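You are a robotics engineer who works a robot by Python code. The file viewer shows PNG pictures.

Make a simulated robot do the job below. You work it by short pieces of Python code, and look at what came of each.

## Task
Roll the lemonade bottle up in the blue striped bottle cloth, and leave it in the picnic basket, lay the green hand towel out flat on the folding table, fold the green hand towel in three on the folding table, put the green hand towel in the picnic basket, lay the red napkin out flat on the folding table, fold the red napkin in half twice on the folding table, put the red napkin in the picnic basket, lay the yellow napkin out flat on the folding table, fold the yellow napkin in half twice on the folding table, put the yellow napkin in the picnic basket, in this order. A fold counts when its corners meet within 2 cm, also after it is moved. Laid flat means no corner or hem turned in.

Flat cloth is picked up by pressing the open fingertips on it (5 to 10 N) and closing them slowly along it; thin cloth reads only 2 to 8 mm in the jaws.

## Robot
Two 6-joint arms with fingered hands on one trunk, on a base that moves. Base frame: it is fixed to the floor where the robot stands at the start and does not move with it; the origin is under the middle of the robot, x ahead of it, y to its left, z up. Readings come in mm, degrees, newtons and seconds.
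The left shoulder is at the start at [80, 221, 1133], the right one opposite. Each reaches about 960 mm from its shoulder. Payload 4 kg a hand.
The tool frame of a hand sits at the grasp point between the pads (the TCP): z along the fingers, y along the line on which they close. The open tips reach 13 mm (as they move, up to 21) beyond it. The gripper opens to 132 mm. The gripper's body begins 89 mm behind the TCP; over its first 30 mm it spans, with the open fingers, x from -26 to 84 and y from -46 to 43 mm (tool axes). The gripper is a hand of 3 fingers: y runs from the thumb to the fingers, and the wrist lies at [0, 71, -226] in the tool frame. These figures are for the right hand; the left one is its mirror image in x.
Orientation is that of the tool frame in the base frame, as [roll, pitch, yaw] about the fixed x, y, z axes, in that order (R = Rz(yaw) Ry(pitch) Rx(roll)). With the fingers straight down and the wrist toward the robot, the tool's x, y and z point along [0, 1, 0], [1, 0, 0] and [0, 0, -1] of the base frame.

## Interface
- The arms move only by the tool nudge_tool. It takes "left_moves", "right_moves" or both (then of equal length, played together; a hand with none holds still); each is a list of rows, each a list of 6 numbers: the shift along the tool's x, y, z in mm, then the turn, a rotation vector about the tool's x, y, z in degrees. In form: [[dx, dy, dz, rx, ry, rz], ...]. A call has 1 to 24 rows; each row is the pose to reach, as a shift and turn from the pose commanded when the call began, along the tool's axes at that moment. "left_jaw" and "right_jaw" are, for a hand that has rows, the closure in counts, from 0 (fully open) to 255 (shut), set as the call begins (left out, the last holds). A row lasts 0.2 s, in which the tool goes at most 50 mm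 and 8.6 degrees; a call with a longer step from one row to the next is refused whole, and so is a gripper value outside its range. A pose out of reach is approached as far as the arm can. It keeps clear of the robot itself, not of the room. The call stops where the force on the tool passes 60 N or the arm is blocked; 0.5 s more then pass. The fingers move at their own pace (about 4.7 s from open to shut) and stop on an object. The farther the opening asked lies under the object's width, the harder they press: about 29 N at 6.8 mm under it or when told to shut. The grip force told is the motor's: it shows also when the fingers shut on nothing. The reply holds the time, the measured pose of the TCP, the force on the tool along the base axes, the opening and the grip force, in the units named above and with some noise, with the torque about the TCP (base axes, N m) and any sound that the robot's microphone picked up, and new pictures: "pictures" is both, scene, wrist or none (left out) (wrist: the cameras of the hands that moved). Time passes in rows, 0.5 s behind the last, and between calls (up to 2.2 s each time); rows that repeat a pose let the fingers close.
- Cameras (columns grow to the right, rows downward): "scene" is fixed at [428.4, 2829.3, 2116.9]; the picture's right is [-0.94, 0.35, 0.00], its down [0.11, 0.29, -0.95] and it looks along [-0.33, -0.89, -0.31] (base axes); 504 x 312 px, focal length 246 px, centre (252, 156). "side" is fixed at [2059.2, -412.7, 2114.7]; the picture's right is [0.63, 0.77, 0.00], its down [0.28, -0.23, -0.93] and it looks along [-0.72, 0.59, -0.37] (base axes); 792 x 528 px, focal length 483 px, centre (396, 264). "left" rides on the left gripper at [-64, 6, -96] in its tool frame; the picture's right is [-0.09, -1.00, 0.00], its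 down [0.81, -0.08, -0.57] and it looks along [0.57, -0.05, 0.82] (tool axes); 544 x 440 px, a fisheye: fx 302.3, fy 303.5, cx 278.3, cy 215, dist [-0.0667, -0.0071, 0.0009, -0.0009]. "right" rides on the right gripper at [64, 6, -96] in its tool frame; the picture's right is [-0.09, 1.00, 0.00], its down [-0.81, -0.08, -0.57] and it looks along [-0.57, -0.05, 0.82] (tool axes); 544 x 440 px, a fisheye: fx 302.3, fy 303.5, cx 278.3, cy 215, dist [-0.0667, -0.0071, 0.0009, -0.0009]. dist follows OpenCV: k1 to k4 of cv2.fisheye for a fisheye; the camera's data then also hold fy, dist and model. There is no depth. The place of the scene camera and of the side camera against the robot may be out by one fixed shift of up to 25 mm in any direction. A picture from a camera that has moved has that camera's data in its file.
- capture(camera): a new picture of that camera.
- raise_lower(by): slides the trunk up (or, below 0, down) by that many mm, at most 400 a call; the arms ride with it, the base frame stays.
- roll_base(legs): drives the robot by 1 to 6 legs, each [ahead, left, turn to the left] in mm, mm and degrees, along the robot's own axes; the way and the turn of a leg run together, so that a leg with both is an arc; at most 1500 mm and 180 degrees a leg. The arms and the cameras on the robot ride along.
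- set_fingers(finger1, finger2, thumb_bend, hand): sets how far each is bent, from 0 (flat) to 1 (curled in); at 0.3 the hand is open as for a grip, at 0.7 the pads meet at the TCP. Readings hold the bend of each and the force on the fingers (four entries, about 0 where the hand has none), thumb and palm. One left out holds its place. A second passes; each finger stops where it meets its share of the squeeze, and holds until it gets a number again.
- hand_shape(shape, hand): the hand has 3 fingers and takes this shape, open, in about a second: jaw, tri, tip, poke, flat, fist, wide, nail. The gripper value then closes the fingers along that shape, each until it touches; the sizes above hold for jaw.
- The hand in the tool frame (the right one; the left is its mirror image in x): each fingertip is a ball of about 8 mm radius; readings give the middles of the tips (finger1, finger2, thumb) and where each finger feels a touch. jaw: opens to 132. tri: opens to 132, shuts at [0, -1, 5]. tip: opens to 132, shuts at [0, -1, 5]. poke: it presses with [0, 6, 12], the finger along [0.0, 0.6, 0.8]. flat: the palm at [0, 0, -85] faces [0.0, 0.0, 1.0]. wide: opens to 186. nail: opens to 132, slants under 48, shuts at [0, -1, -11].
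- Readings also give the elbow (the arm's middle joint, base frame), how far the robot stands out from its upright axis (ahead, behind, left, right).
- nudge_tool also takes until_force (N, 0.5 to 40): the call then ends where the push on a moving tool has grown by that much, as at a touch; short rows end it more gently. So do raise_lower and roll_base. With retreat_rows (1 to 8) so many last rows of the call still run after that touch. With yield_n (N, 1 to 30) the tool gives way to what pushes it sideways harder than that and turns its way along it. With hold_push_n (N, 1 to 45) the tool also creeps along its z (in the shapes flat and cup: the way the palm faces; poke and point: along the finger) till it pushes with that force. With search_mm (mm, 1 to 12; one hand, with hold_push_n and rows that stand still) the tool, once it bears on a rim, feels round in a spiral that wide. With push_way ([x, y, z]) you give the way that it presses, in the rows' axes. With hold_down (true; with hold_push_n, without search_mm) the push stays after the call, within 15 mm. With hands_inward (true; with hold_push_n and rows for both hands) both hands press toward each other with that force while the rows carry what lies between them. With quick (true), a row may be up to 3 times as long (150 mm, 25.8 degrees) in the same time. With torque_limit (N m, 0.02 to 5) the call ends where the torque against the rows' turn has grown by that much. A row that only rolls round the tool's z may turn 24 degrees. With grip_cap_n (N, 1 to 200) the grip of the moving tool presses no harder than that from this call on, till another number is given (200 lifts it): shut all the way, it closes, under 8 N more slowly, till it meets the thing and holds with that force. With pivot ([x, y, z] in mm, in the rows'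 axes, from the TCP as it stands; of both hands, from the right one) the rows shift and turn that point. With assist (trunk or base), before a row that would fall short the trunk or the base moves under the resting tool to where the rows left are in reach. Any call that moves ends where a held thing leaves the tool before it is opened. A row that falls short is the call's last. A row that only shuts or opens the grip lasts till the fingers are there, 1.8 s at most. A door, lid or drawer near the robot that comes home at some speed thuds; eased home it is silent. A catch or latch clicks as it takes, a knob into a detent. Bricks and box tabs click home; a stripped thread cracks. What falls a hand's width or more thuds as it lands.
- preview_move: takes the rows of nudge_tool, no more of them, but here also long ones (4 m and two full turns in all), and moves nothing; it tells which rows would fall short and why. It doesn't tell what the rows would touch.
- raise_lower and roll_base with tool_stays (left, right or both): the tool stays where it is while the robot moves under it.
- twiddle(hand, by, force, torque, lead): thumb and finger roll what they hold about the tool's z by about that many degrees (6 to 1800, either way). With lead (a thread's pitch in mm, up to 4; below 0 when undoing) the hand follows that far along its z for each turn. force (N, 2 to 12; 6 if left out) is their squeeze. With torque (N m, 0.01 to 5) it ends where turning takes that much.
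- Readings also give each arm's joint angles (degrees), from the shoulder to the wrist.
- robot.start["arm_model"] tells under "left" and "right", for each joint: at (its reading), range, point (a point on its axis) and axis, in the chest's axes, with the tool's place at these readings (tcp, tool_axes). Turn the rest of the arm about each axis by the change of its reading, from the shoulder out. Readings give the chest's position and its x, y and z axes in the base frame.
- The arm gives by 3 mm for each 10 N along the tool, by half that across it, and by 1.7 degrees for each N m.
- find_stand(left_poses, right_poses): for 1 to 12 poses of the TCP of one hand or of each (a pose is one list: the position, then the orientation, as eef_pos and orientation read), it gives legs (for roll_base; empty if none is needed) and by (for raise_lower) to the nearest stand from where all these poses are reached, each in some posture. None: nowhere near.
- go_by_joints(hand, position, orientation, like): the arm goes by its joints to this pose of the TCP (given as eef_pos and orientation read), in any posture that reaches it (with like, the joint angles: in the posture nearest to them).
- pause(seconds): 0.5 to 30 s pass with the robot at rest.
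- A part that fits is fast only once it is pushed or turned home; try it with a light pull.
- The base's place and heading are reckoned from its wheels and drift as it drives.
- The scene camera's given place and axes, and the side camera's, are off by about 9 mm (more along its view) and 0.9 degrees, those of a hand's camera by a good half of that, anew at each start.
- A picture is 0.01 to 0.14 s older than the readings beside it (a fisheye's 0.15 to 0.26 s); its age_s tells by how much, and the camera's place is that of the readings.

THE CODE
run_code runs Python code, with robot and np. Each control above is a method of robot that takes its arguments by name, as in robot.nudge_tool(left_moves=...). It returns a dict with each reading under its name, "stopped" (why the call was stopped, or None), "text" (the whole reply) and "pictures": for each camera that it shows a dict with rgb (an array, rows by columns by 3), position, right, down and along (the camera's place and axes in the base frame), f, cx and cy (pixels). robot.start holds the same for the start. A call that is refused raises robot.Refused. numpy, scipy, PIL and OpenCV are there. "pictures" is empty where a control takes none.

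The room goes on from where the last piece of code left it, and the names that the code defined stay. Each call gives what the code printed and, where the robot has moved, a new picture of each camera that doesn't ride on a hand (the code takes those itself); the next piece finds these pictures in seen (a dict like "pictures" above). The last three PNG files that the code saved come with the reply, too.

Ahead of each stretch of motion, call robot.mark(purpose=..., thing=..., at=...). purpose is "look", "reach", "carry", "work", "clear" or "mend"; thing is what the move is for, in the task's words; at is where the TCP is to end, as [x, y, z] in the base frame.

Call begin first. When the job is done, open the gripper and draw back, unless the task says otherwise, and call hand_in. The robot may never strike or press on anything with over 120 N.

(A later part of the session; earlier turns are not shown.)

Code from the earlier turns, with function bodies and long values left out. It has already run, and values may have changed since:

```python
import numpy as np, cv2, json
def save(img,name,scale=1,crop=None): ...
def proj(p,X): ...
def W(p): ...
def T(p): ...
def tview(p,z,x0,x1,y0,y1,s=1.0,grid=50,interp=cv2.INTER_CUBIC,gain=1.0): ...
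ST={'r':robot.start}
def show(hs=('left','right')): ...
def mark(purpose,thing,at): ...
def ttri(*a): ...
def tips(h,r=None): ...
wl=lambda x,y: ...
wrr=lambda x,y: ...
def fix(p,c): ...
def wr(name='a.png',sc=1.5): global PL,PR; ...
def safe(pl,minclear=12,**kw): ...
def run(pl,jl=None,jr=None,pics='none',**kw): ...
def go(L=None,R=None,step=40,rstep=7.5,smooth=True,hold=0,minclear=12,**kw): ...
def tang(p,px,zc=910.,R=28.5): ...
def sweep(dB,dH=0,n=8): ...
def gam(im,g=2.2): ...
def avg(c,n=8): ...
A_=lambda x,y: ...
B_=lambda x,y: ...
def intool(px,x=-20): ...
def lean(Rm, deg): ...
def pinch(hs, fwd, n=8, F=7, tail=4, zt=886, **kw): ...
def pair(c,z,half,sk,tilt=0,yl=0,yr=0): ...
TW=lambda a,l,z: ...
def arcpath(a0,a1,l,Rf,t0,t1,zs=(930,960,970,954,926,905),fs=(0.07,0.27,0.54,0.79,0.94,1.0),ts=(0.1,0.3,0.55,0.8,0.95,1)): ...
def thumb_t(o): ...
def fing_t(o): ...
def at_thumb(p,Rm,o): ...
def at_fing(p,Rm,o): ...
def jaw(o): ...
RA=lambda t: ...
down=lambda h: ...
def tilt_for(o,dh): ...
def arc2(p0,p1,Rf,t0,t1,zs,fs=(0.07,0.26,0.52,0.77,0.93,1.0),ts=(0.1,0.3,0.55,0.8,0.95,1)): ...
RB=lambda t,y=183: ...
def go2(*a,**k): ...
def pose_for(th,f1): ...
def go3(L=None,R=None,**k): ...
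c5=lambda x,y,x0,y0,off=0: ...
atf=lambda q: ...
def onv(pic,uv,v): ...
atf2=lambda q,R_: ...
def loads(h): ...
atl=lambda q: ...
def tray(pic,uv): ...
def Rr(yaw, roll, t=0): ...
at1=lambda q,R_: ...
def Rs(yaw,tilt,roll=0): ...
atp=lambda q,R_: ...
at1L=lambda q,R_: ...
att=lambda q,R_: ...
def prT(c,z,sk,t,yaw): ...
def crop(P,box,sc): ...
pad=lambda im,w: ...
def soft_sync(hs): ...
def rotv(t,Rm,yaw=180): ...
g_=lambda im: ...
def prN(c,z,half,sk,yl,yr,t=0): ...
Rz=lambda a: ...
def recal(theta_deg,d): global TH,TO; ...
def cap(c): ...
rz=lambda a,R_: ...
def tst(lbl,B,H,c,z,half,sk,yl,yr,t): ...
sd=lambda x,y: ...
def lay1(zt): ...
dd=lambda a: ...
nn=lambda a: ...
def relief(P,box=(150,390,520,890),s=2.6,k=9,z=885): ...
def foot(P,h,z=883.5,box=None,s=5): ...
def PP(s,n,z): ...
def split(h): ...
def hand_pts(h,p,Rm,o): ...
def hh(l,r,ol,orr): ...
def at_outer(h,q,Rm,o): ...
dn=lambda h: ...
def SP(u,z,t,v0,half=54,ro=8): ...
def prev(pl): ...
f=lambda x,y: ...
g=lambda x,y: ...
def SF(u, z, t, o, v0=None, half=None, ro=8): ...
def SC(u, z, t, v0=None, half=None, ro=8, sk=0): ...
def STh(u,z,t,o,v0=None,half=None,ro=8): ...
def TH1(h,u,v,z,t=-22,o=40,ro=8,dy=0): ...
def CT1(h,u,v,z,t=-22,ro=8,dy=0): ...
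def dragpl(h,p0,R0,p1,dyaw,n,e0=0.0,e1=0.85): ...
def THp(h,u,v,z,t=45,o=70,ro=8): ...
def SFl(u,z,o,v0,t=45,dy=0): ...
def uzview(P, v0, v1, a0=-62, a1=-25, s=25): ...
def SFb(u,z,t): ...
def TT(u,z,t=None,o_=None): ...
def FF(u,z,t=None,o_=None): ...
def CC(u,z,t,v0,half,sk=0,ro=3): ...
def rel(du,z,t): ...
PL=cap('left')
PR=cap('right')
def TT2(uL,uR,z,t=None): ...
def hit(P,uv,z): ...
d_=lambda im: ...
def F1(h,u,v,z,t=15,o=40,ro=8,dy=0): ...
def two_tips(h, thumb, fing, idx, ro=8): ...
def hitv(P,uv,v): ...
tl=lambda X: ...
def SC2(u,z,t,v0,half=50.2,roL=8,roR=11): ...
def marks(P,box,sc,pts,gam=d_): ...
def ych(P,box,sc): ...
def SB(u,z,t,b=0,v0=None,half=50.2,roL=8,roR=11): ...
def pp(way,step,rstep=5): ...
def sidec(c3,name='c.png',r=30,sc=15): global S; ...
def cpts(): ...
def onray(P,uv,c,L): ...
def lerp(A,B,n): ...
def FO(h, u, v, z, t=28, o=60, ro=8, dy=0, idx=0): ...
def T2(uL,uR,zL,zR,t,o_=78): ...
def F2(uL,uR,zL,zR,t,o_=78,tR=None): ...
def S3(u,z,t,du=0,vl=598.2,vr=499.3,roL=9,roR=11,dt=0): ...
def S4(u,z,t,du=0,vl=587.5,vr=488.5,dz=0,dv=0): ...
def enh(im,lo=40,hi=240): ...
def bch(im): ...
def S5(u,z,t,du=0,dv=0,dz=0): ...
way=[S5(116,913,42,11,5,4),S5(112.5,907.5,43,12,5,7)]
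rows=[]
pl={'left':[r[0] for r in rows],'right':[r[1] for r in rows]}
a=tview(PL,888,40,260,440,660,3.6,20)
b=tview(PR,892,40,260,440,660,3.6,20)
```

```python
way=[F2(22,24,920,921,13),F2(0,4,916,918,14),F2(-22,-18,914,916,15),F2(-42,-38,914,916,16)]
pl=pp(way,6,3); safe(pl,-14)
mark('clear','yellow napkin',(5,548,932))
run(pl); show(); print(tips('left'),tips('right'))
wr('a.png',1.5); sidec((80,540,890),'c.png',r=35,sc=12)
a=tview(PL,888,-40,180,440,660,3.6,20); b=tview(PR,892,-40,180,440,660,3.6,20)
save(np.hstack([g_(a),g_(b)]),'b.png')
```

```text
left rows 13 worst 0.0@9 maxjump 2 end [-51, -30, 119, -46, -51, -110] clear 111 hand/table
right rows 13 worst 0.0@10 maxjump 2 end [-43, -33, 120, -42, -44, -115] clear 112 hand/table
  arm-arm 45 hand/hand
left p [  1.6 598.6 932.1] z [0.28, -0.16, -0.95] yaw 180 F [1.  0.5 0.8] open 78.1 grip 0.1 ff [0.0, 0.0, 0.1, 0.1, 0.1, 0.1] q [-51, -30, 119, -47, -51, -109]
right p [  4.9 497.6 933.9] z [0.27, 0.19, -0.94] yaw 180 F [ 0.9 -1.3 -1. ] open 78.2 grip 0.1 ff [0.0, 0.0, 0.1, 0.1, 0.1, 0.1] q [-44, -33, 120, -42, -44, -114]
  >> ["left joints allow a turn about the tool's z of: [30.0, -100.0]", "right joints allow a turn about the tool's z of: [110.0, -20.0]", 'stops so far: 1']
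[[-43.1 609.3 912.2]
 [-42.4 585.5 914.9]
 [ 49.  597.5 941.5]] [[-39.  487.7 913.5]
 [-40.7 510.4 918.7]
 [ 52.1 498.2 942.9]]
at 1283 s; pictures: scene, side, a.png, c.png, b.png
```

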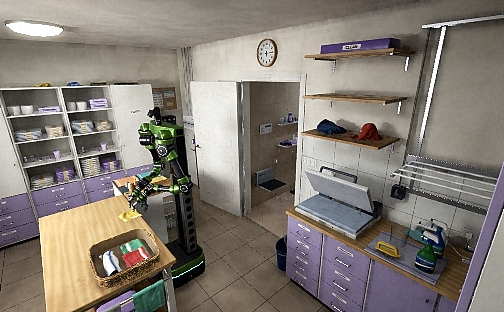

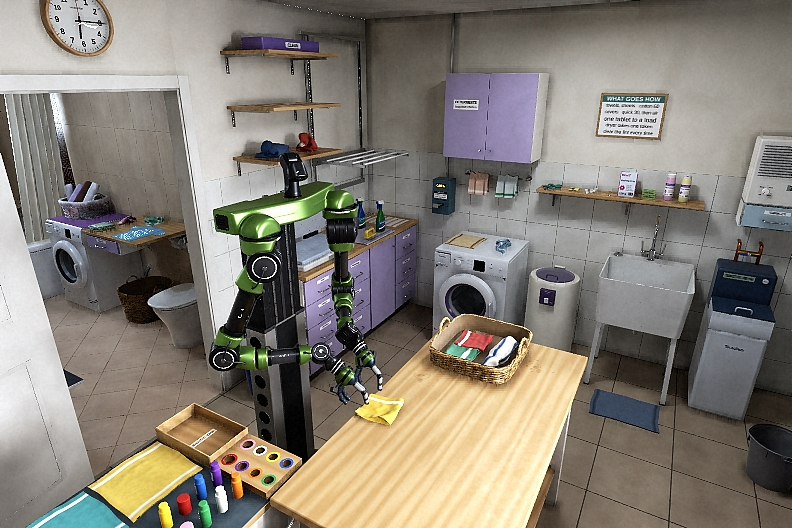

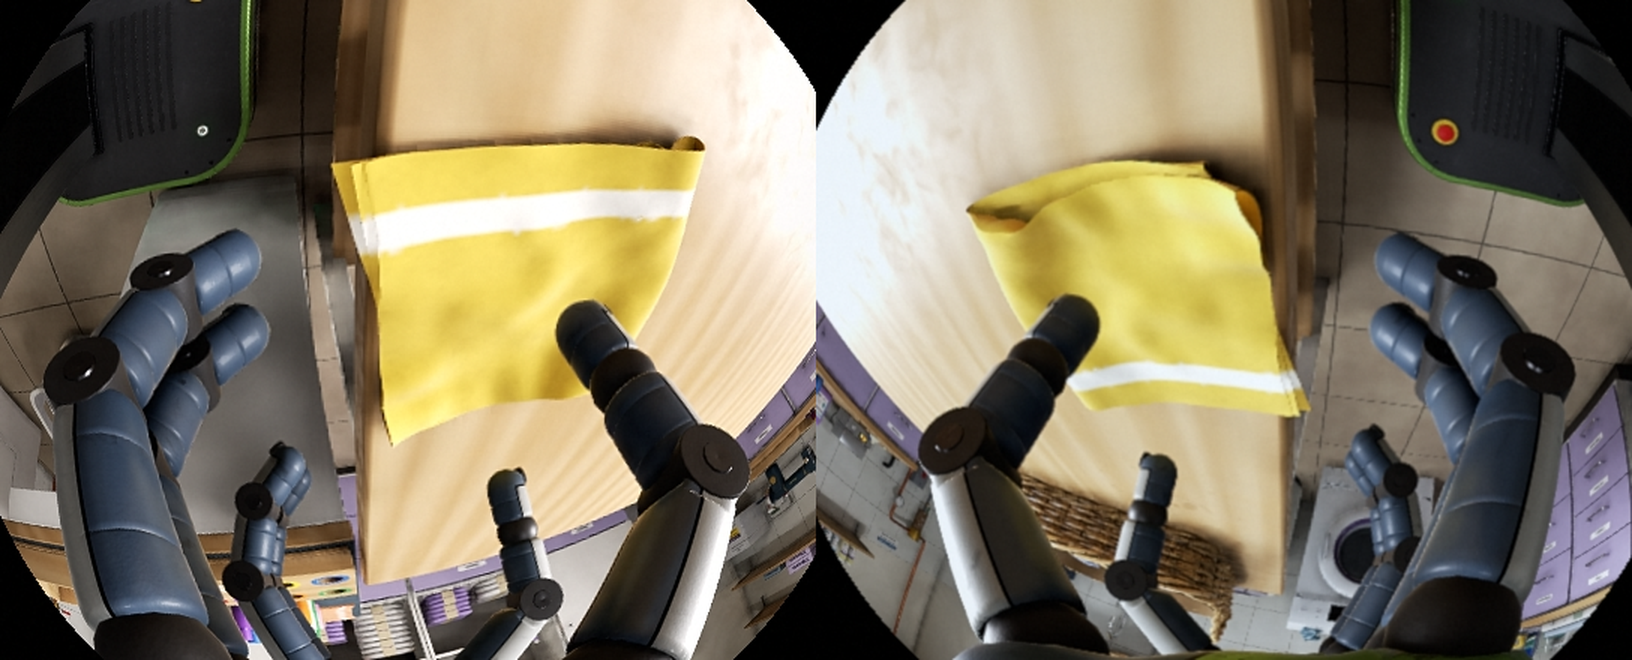

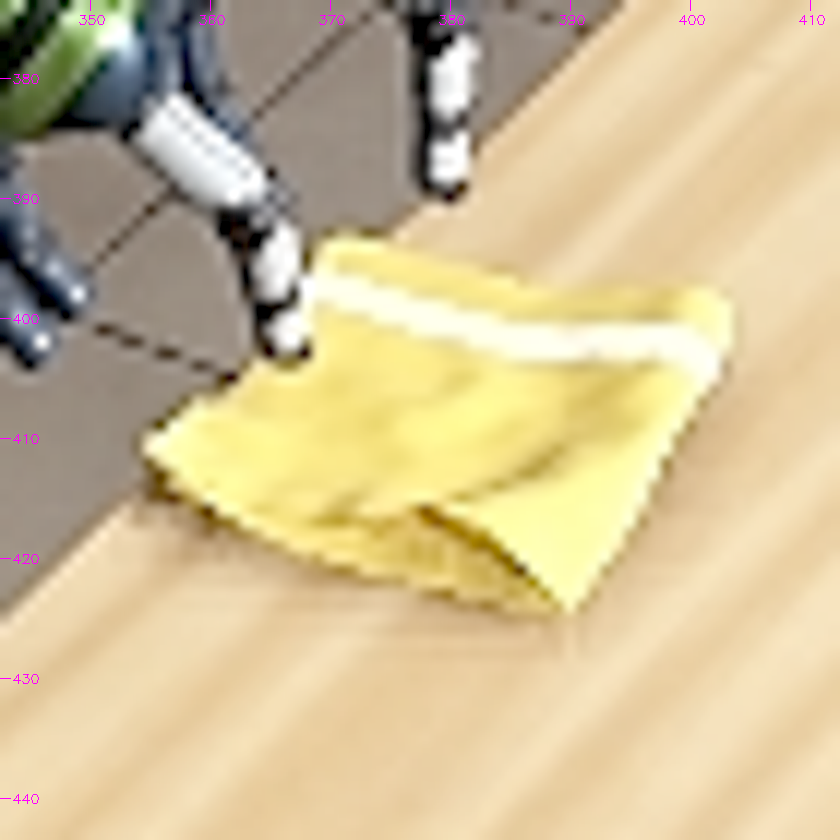

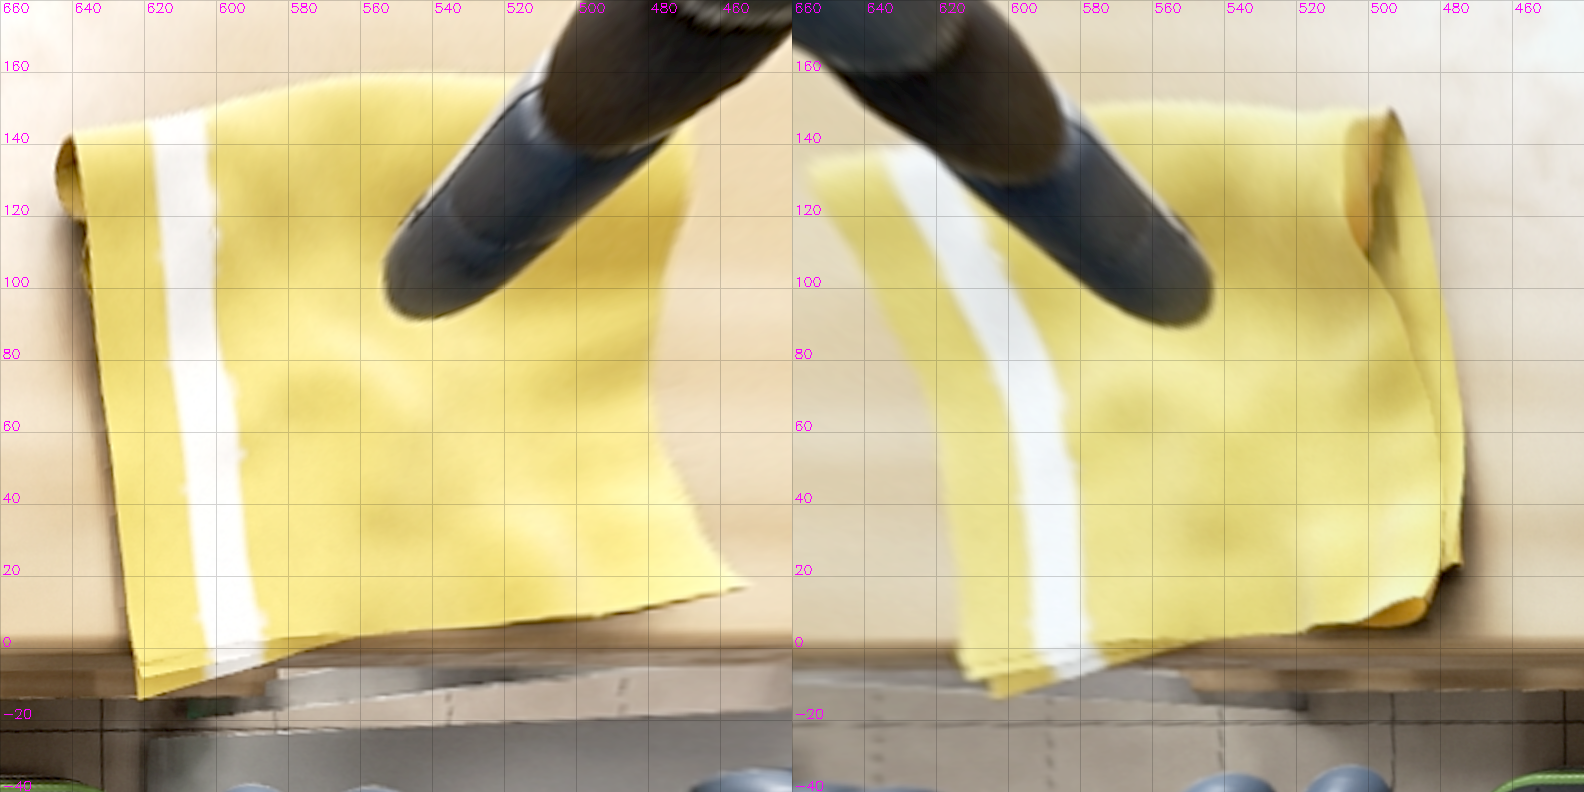

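```python
print(ttri((PL,f(332,163)),(PR,g(1309,410))),ttri((PL,f(350,163)),(PR,g(1300,416))),ttri((PL,f(393,446)),(PR,g(1232,193))),hit(PR,g(1205,163),893))
VL=606; VR=507
way=[T2(50,60,925,927,20),T2(53,68,905,907,23),T2(54,70,895,896,24),T2(54,70,890,890,24),T2(54,70,890,890,24)]
pl=pp(way,[9,8,5,2.2,1],3); safe(pl,-30)
for h in pl: print([np.round(p+R@[0,47,5])[[0,2]].tolist() for p,R in pl[h]])
mark('reach','yellow napkin',(18,556,875))
run(pl); show(); print(tips('left')[2],tips('right')[2]); wr('a.png',1.5)
```

```text
(array([-12.8, 619.3, 882.5]), array([0.4, 0.4])) (array([ -8.2, 620.7, 886.4]), array([0., 0.])) (array([ 12.1, 479.2, 902.2]), array([0.3, 0.3])) [ 22.6 474.  893. ]
left rows 11 worst 0.0@8 maxjump 4 end [-54, -29, 105, -68, -45, -86] clear 53 hand/table
right rows 11 worst 0.0@8 maxjump 4 end [-47, -29, 105, -67, -37, -89] clear 49 hand/table
  arm-arm 45 hand/hand
[[-41.0, 905.0], [-39.0, 897.0], [-38.0, 889.0], [-36.0, 880.0], [-35.0, 872.0], [-33.0, 866.0], [-33.0, 860.0], [-32.0, 856.0], [-32.0, 854.0], [-32.0, 852.0], [-32.0, 851.0]]
[[-35.0, 907.0], [-31.0, 899.0], [-27.0, 891.0], [-23.0, 882.0], [-20.0, 874.0], [-18.0, 867.0], [-17.0, 862.0], [-16.0, 857.0], [-16.0, 854.0], [-16.0, 852.0], [-16.0, 851.0]]
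left p [  8.8 607.3 874.5] z [0.4, -0.15, -0.9] yaw -180 F [0.8 0.5 1.4] open 78.2 grip 0.1 ff [0.0, 0.0, 0.1, 0.0, 0.0, 0.0] q [-54, -30, 105, -68, -45, -86]
right p [ 25.  506.3 875.1] z [0.4, 0.19, -0.9] yaw 180 F [ 0.2 -1.5 -0.9] open 78.4 grip 0.1 ff [0.0, 0.0, 0.0, 0.0, 0.0, 0.1] q [-47, -30, 105, -67, -37, -89]
  >> ["left joints allow a turn about the tool's z of: [30.0, -300.0]", "right joints allow a turn about the tool's z of: [310.0, -20.0]", 'stops so far: 1']
[ 54.4 606.3 890.3] [ 70.6 507.  890.5]
at 1286 s; pictures: scene, side, a.png
```

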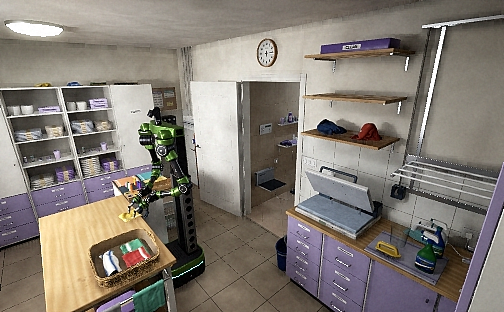

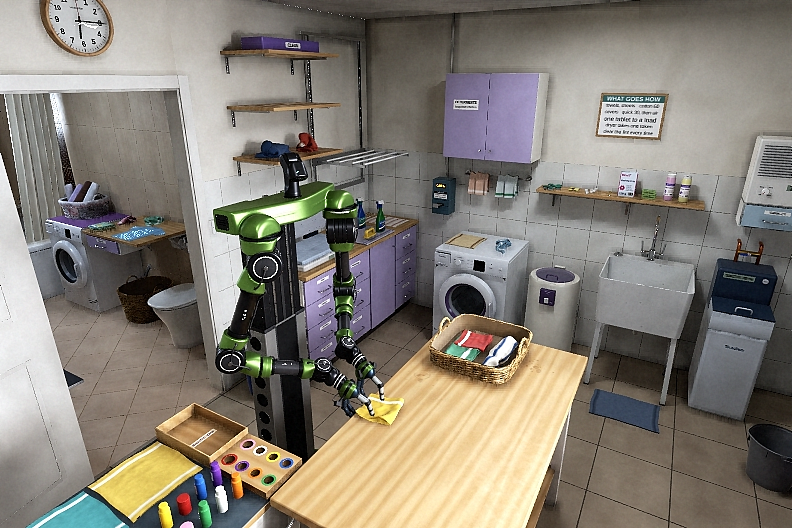

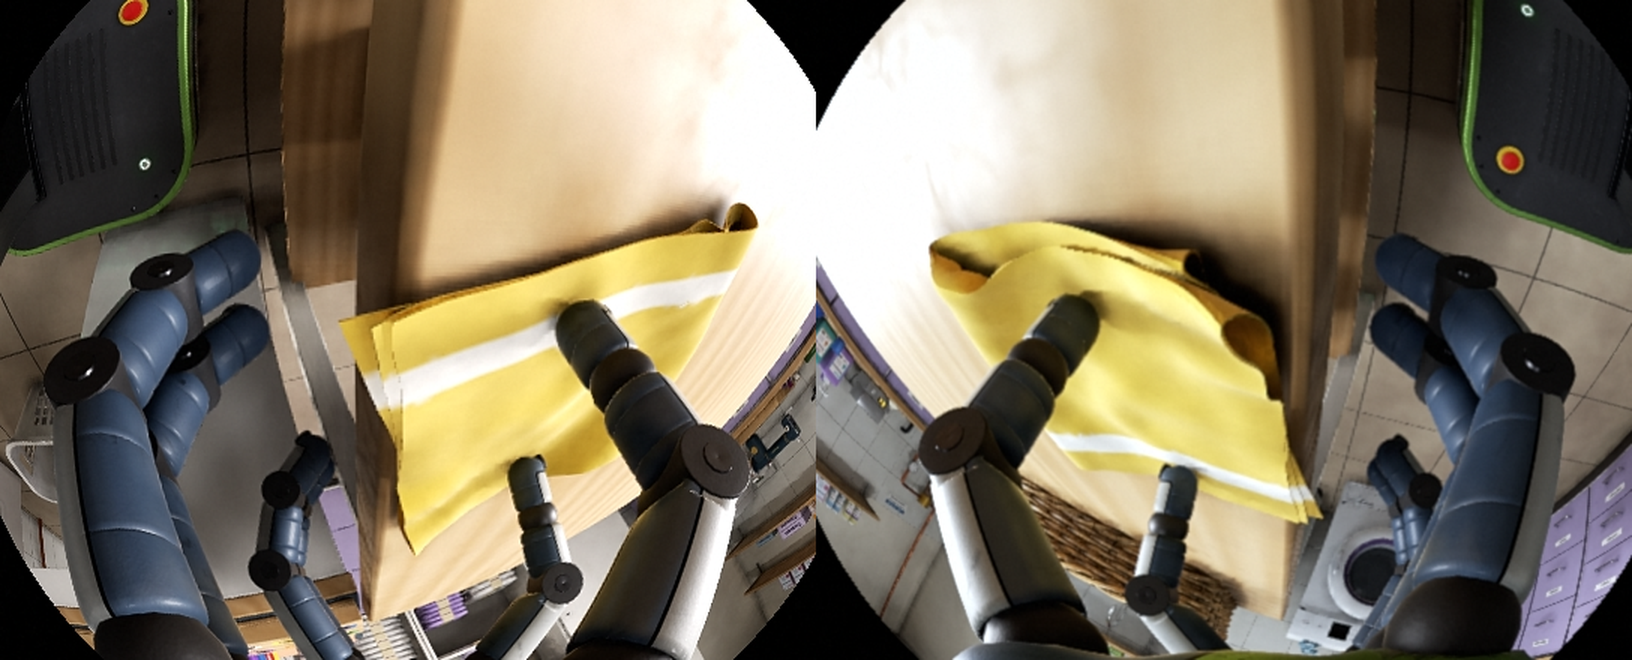

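```python
way=[T2(54,70,888.5,888.5,24),T2(50.5,65,888.3,888.3,27),T2(47,60,888.3,888.2,31),T2(44,56,888.3,888.2,35),T2(41,52,888.3,888.2,40),T2(38,48,888.4,888.2,45),T2(34,43,888.5,888.2,50)]
pl=pp(way,[1.5,4,4,4,4,4,4],2.5); safe(pl,-30)
mark('work','yellow napkin',(-18,556,851))
run(pl); show(); wr('a.png',1.5); sidec((60,550,890),'c.png',r=35,sc=12)
```

```text
left rows 12 worst 0.0@2 maxjump 5 end [-77, -25, 83, -101, -74, -50] clear 45 hand/table
right rows 12 worst 0.0@1 maxjump 6 end [-72, -26, 83, -106, -68, -46] clear 36 hand/table
  arm-arm 45 hand/hand
left p [  0.2 606.6 855.7] z [0.76, -0.16, -0.63] yaw -180 F [2.2 1.2 5.5] open 79.4 grip 0.1 ff [0.0, 0.0, 0.0, 0.1, 0.0, 0.1] q [-78, -25, 83, -101, -74, -50]
right p [  8.8 506.5 855.9] z [0.75, 0.19, -0.63] yaw 180 F [ 2.  -1.1  2. ] open 80.3 grip 0.1 ff [0.0, 0.0, 0.0, 0.1, 0.0, 0.0] q [-72, -26, 83, -105, -69, -46]
  >> ["left joints allow a turn about the tool's z of: [60.0, -260.0]", "right joints allow a turn about the tool's z of: [280.0, -50.0]", 'stops so far: 1']
at 1289 s; pictures: scene, side, a.png, c.png
```

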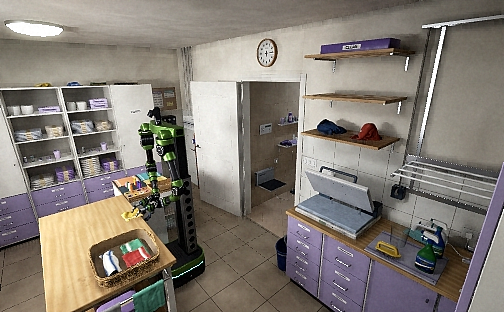

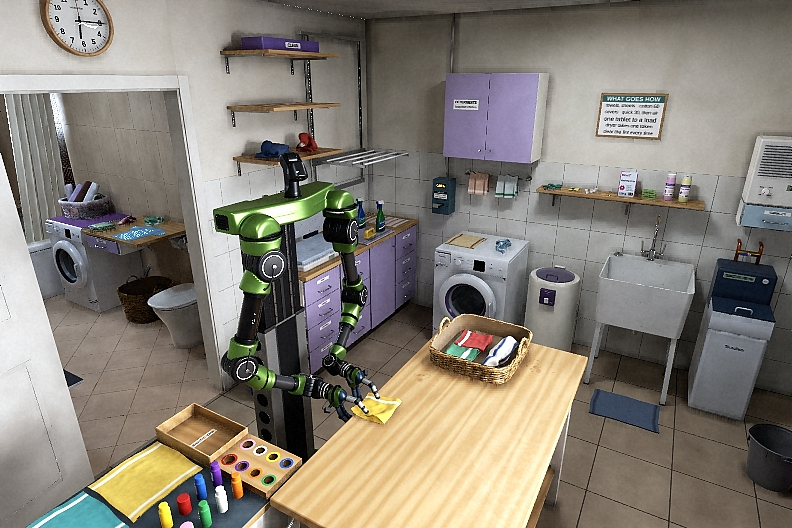

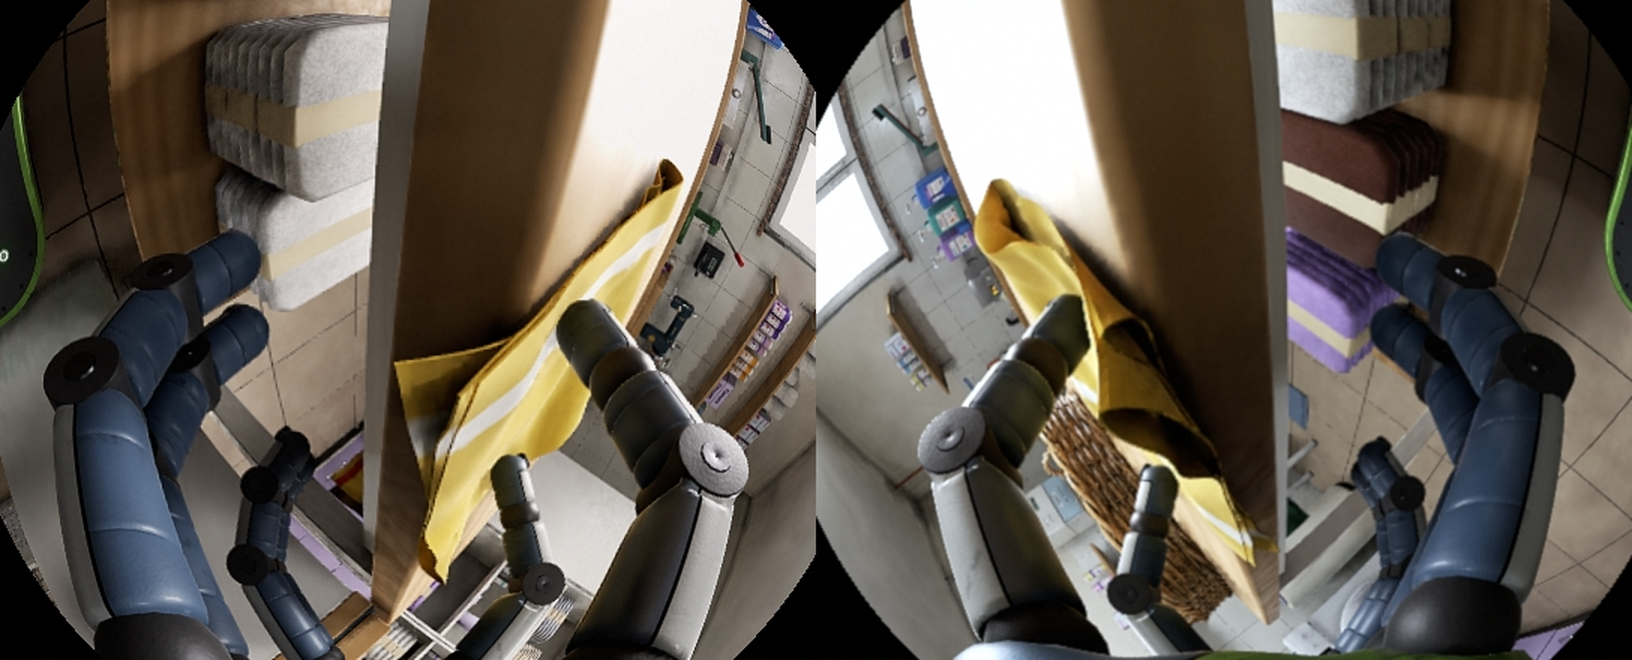

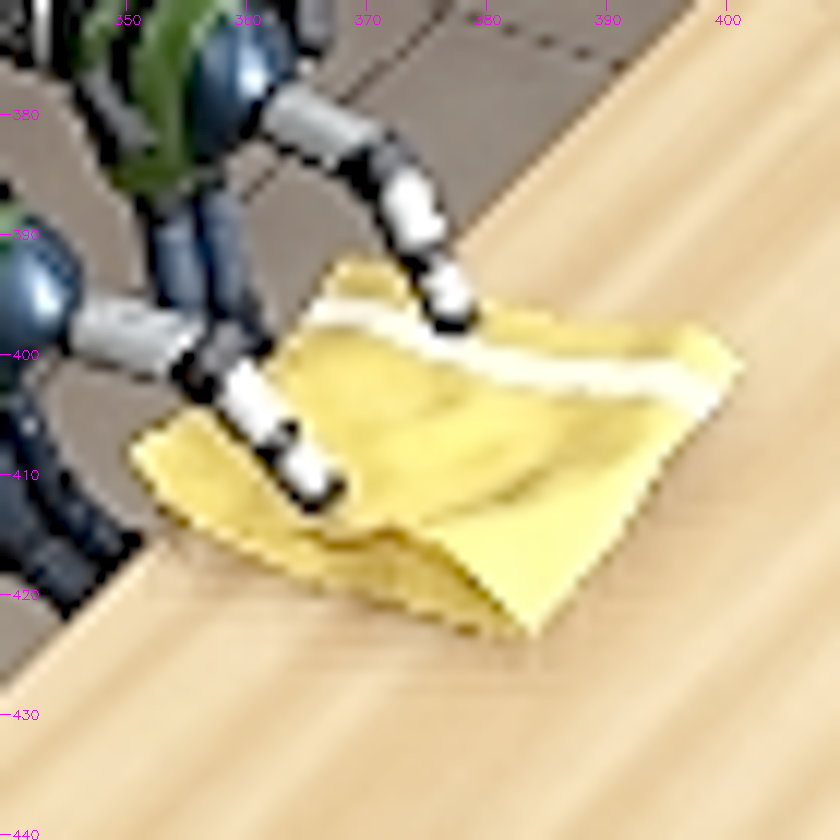

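```python
way=[T2(29,36,888.7,888.3,54),T2(23,28,888.8,888.3,57),T2(17,20,888.9,888.3,58),T2(12,13,888.9,888.3,58),T2(10,10,888.9,888.3,58)]
pl=pp(way,4.5,2.5); safe(pl,-30)
run(pl); show(); wr('a.png',1.5)
PLa=dict(PL); PLa['rgb']=avg('left',6); PRa=dict(PR); PRa['rgb']=avg('right',6)
for P_ in(PLa,PRa): P_['rgb']=(255*(P_['rgb']/255.)**0.6).astype(np.uint8)
save(np.hstack([crop(PLa,(235,110,405,380),4),crop(PRa,(150,110,320,380),4)]),'b.png')
```

```text
left rows 7 worst 0.0@1 maxjump 3 end [-89, -22, 73, -101, -89, -46] clear 47 hand/table
right rows 7 worst 0.0@2 maxjump 4 end [-88, -23, 73, -103, -88, -43] clear 39 hand/table
  arm-arm 44 hand/hand
left p [-18.6 606.8 851.8] z [0.84, -0.16, -0.52] yaw -180 F [2.4 0.2 5.5] open 78.6 grip 0.1 ff [0.0, 0.0, 0.0, 0.1, 0.0, 0.0] q [-90, -22, 73, -101, -90, -46]
right p [-18.2 507.  851.3] z [0.83, 0.19, -0.52] yaw 180 F [ 1.9 -0.4  1.5] open 79.3 grip 0.1 ff [0.0, 0.1, 0.1, 0.0, 0.0, 0.0] q [-89, -23, 74, -103, -88, -43]
  >> ["left joints allow a turn about the tool's z of: [80.0, -240.0]", "right joints allow a turn about the tool's z of: [240.0, -70.0]", 'stops so far: 1']
at 1291 s; pictures: scene, side, a.png, b.png
```

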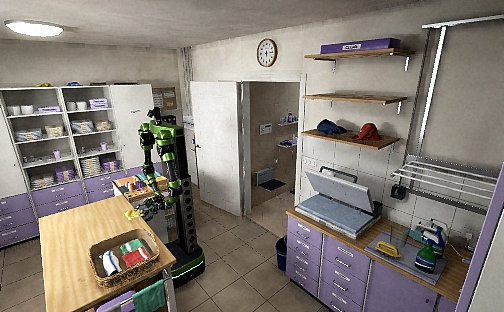

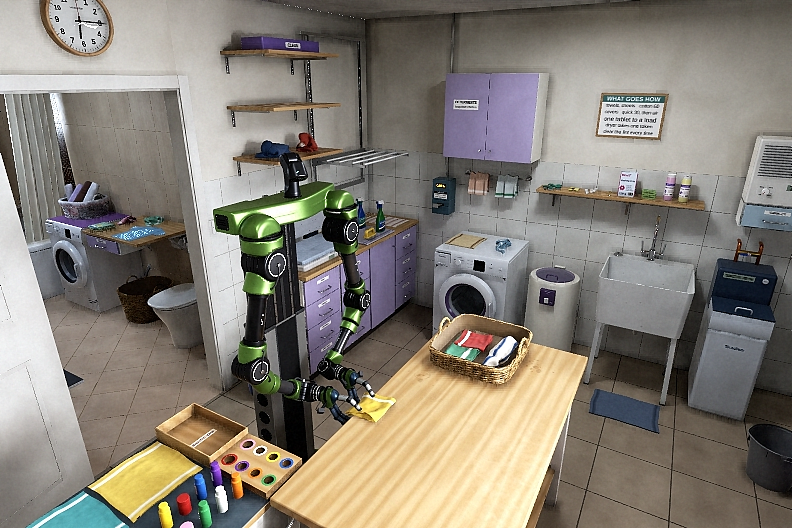

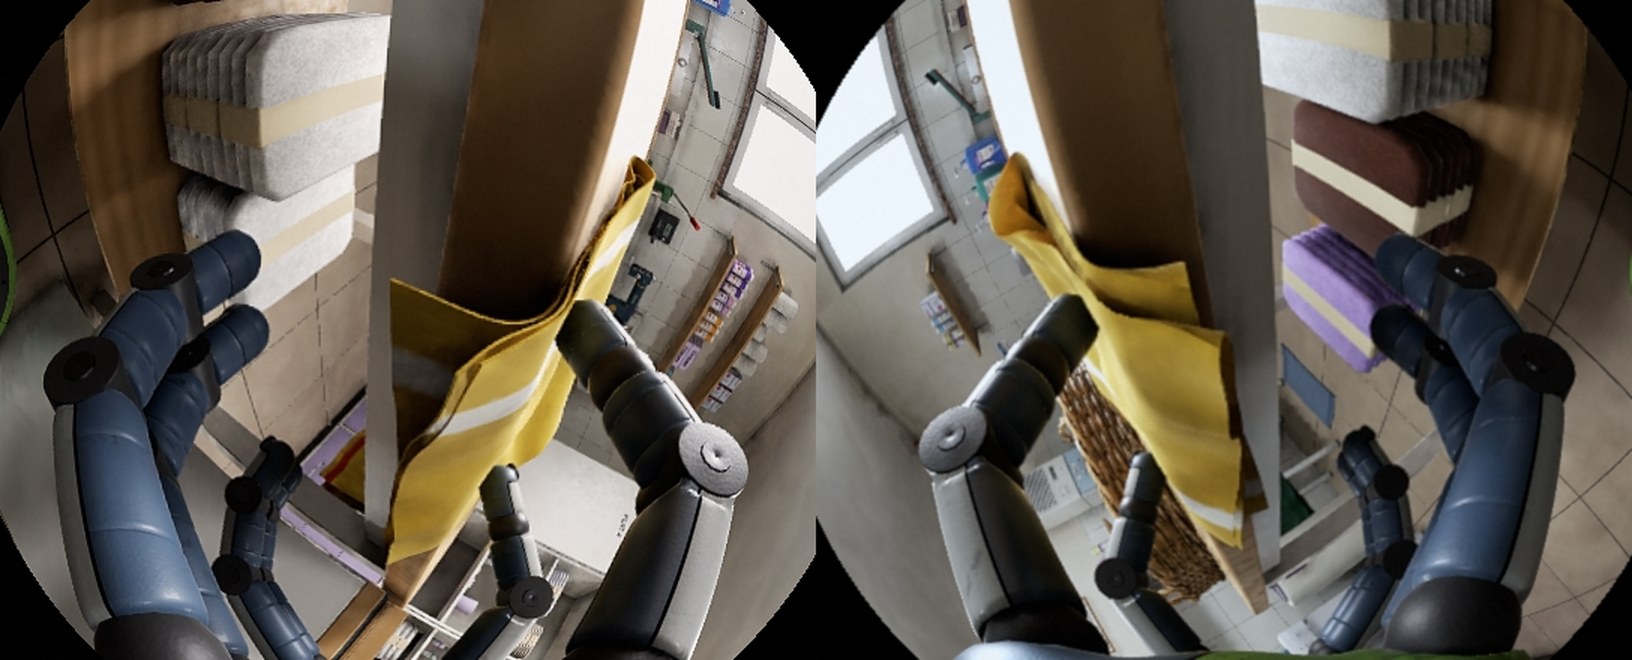

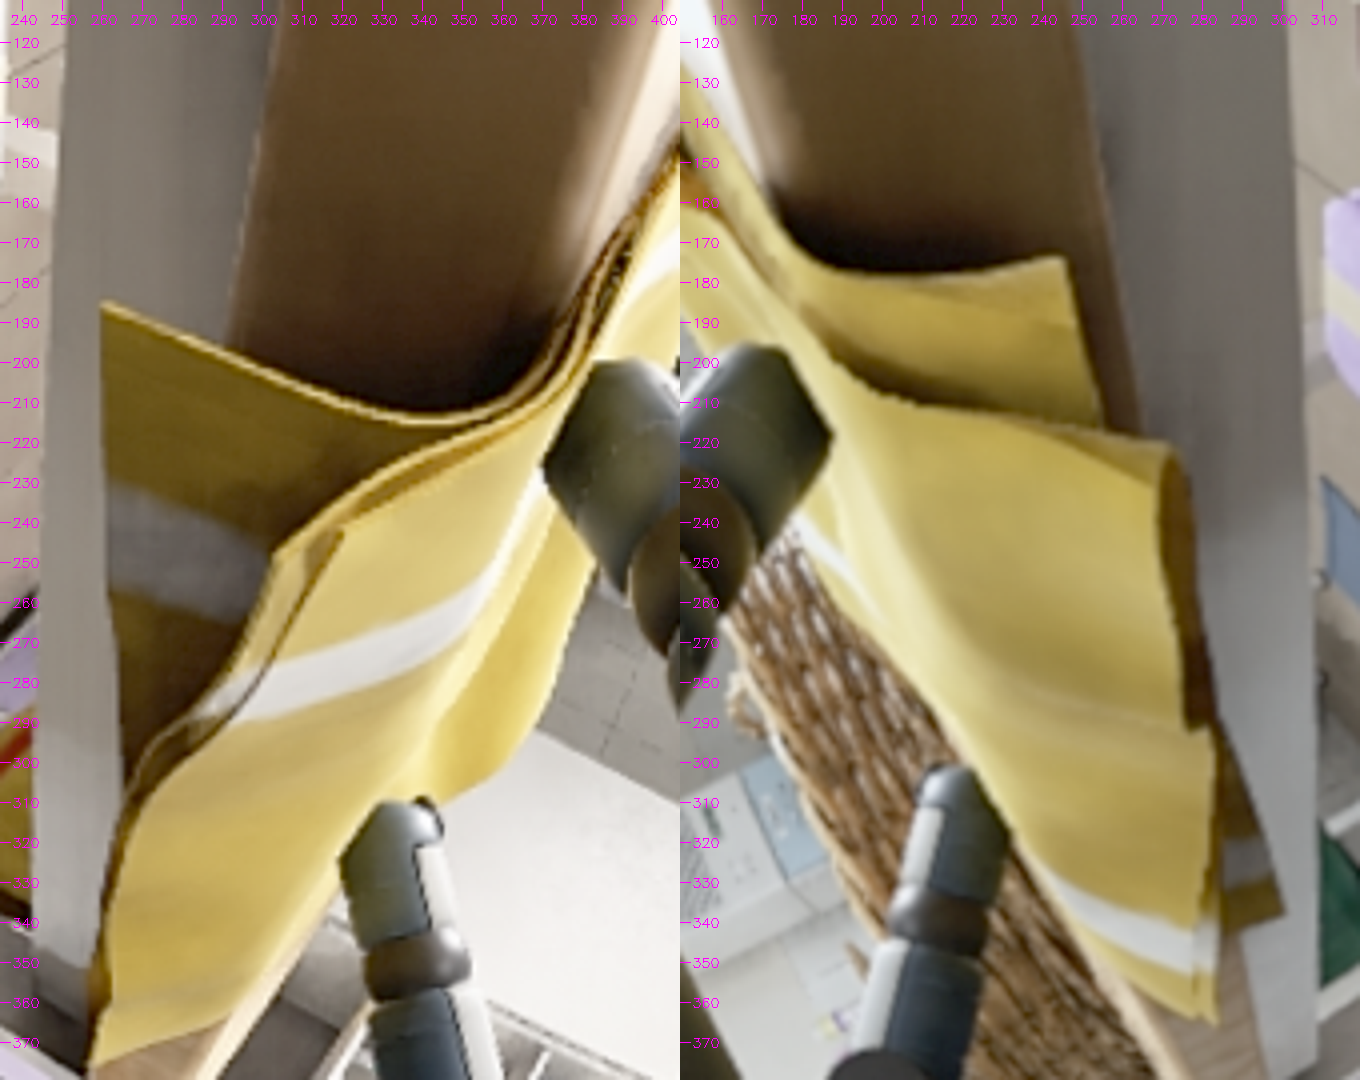

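```python
print('Flow',ttri((PL,(260,185)),(PR,(300.5,338))),'Fup',ttri((PL,(302.5,248)),(PR,(283,365))),'Tup',ttri((PL,(320,243)),(PR,(279,364))))
print('upfold',ttri((PL,(257,376)),(PR,(272,222))))
for v in(474,478,482,486): print(v,hitv(PR,(244.5,174),v))
print(T(PL['position']),T(PR['position']))
sidec((10,550,880),'c.png',r=25,sc=17)
```

```text
Flow (array([-30.8, 627.2, 852.1]), array([0.4, 0.4])) Fup (array([-41.9, 623.9, 874.2]), array([0.2, 0.2])) Tup (array([-39. , 625.6, 876.8]), array([0.7, 0.7]))
upfold (array([-44.6, 479.5, 868. ]), array([1.4, 1.4]))
474 [-29.2 474.  865.6]
478 [-24.4 478.  863.8]
482 [-19.6 482.  862. ]
486 [-14.8 486.  860.2]
[-93.2 686.7 890.8] [-93.7 420.4 889.5]
at 1291 s; pictures: c.png
```

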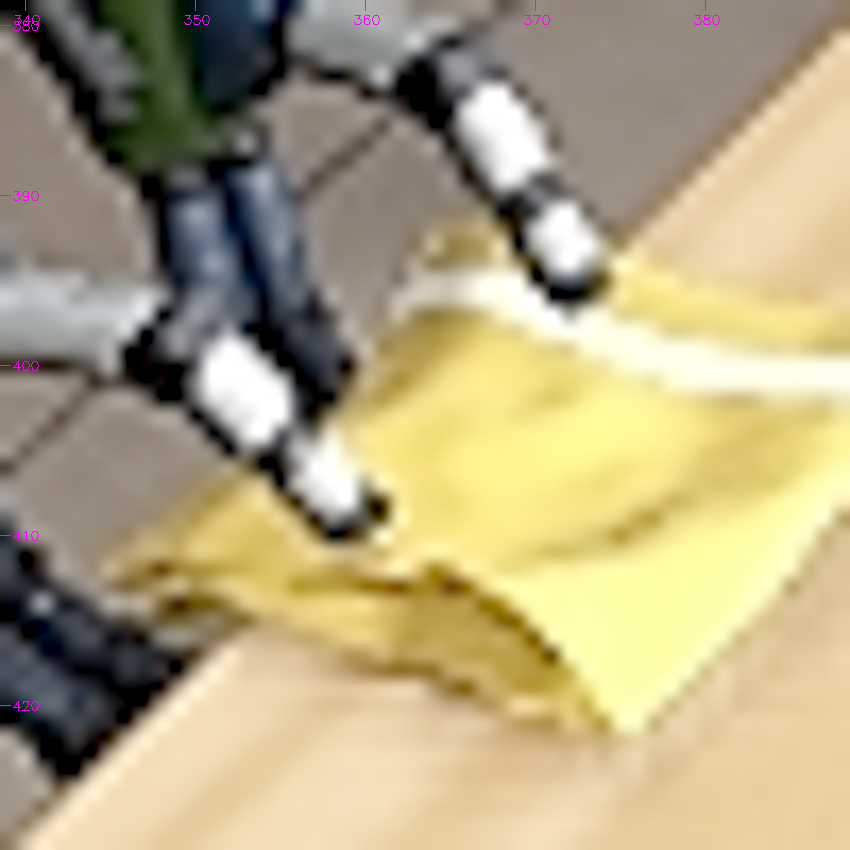

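```python
for u in(-10,-15,-20,-25):
    print(u,[(v,proj(PL,W(np.array([[u,v,882-np.sqrt(max(0,38**2-(u-3)**2))+3]])))[0].round().tolist()) for v in(607,612,617,622)])
Q=dict(PL); Q['rgb']=(255*(avg('left',12)/255.)**0.45).astype(np.uint8)
save(crop(Q,(245,165,395,265),10),'a.png')
```

```text
-10 [(607, [281.0, 196.0]), (612, [283.0, 187.0]), (617, [285.0, 177.0]), (622, [286.0, 166.0])]
-15 [(607, [279.0, 205.0]), (612, [281.0, 195.0]), (617, [283.0, 185.0]), (622, [284.0, 175.0])]
-20 [(607, [279.0, 216.0]), (612, [281.0, 206.0]), (617, [283.0, 196.0]), (622, [284.0, 185.0])]
-25 [(607, [283.0, 229.0]), (612, [284.0, 219.0]), (617, [286.0, 209.0]), (622, [288.0, 198.0])]
at 1291 s; pictures: a.png
```

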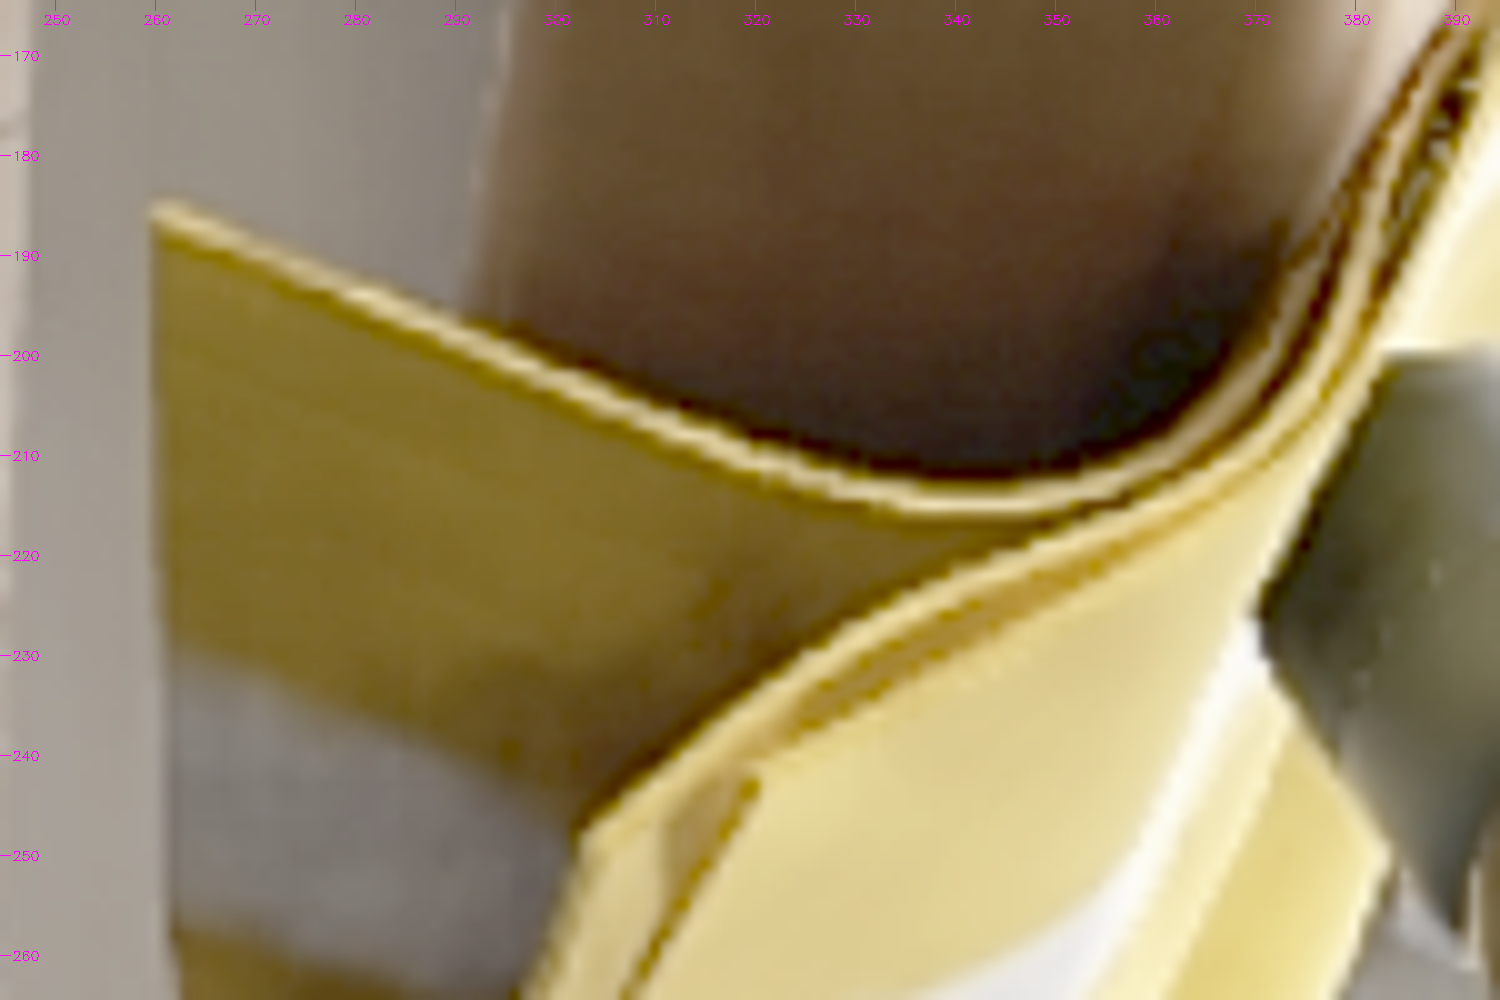

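```python
A=[F2(-33,-33,818,818,58)]
VL=601.5; VR=502.5
A+=[F2(-17,-17,821,821,58),F2(-6,-6,824,824,58)]
mark('reach','yellow napkin',(-26,552,886))
pl=pp(A,[6,10,8]); run(safe(pl,-30))
rows=[F2(u,u,z,z-0.7,t,o_) for u,z,t,o_ in[(-6,828,58,74),(-7,832,58,69),(-8.5,835,58,63),(-10.5,838,58,58),(-12,842,58,52),(-12.5,847.5,58,47),(-13.5,853,58,46),(-16,859,58,46),(-19,865,58,46),(-22,870,58,46),(-24,874,58,46),(-25.5,877,58,46)]]
pl={'left':[r[0] for r in rows],'right':[r[1] for r in rows]}
try: run(safe(pl,-30),jl=jaw(46),jr=jaw(46))
except RuntimeError as e: print(e)
show(); print(tips('left'),tips('right'))
wr('a.png',1.5)
PLa=dict(PL); PLa['rgb']=avg('left',6); PRa=dict(PR); PRa['rgb']=avg('right',6)
for P_ in(PLa,PRa): P_['rgb']=(255*(P_['rgb']/255.)**0.7).astype(np.uint8)
save(np.hstack([crop(PLa,(125,110,295,380),4),crop(PRa,(260,110,430,380),4)]),'b.png')
```

```text
left rows 6 worst 0.0@5 maxjump 3 end [-76, -23, 77, -109, -78, -46] clear 41 hand/table
right rows 6 worst 0.0@3 maxjump 4 end [-73, -25, 78, -112, -76, -42] clear 40 hand/table
  arm-arm 45 hand/hand
left rows 12 worst 0.0@8 maxjump 2 end [-87, -27, 88, -102, -86, -55] clear 43 hand/table
right rows 12 worst 0.0@9 maxjump 2 end [-86, -30, 89, -104, -84, -51] clear 42 hand/table
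  arm-arm 45 hand/hand
STOPPED stopped in row 10 (right hand): the held thing left the tool; the commanded pose is now the measured one
left p [ -9.1 602.8 896.3] z [0.84, -0.16, -0.53] yaw 180 F [1.5 0.4 1.4] open 46.2 grip 0.1 ff [0.1, 0.0, 0.1, 0.0, 0.0, 0.0] q [-86, -26, 86, -103, -85, -53]
right p [ -8.8 501.6 895.2] z [0.83, 0.19, -0.52] yaw 180 F [ 1.  -1.7 -2.2] open 45.5 grip 0.1 ff [0.1, 0.0, 0.0, 0.0, 0.1, 0.0] q [-84, -29, 86, -105, -83, -50]
  >> ["left joints allow a turn about the tool's z of: [80.0, -250.0]", "right joints allow a turn about the tool's z of: [250.0, -60.0]", 'stops so far: 1', 'stopped in row 10 (right hand): the held thing left the tool; the commanded pose is now the measured one']
call ended early
STOPPED stopped in row 10 (right hand): the held thing left the tool; the commanded pose is now the measured one
left p [ -9.1 602.8 896.3] z [0.84, -0.16, -0.53] yaw 180 F [1.5 0.4 1.4] open 46.2 grip 0.1 ff [0.1, 0.0, 0.1, 0.0, 0.0, 0.0] q [-86, -26, 86, -103, -85, -53]
right p [ -8.8 501.6 895.2] z [0.83, 0.19, -0.52] yaw 180 F [ 1.  -1.7 -2.2] open 45.5 grip 0.1 ff [0.1, 0.0, 0.0, 0.0, 0.1, 0.0] q [-84, -29, 86, -105, -83, -50]
  >> ["left joints allow a turn about the tool's z of: [80.0, -250.0]", "right joints allow a turn about the tool's z of: [250.0, -60.0]", 'stops so far: 1', 'stopped in row 10 (right hand): the held thing left the tool; the commanded pose is now the measured one']
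[[-19.6 614.6 865.9]
 [-23.5 589.4 868.5]
 [ 11.3 601.9 921.8]] [[-18.9 490.5 864.9]
 [-22.4 514.1 867.9]
 [ 11.3 502.6 919.9]]
at 1295 s; pictures: scene, side, a.png, b.png
```

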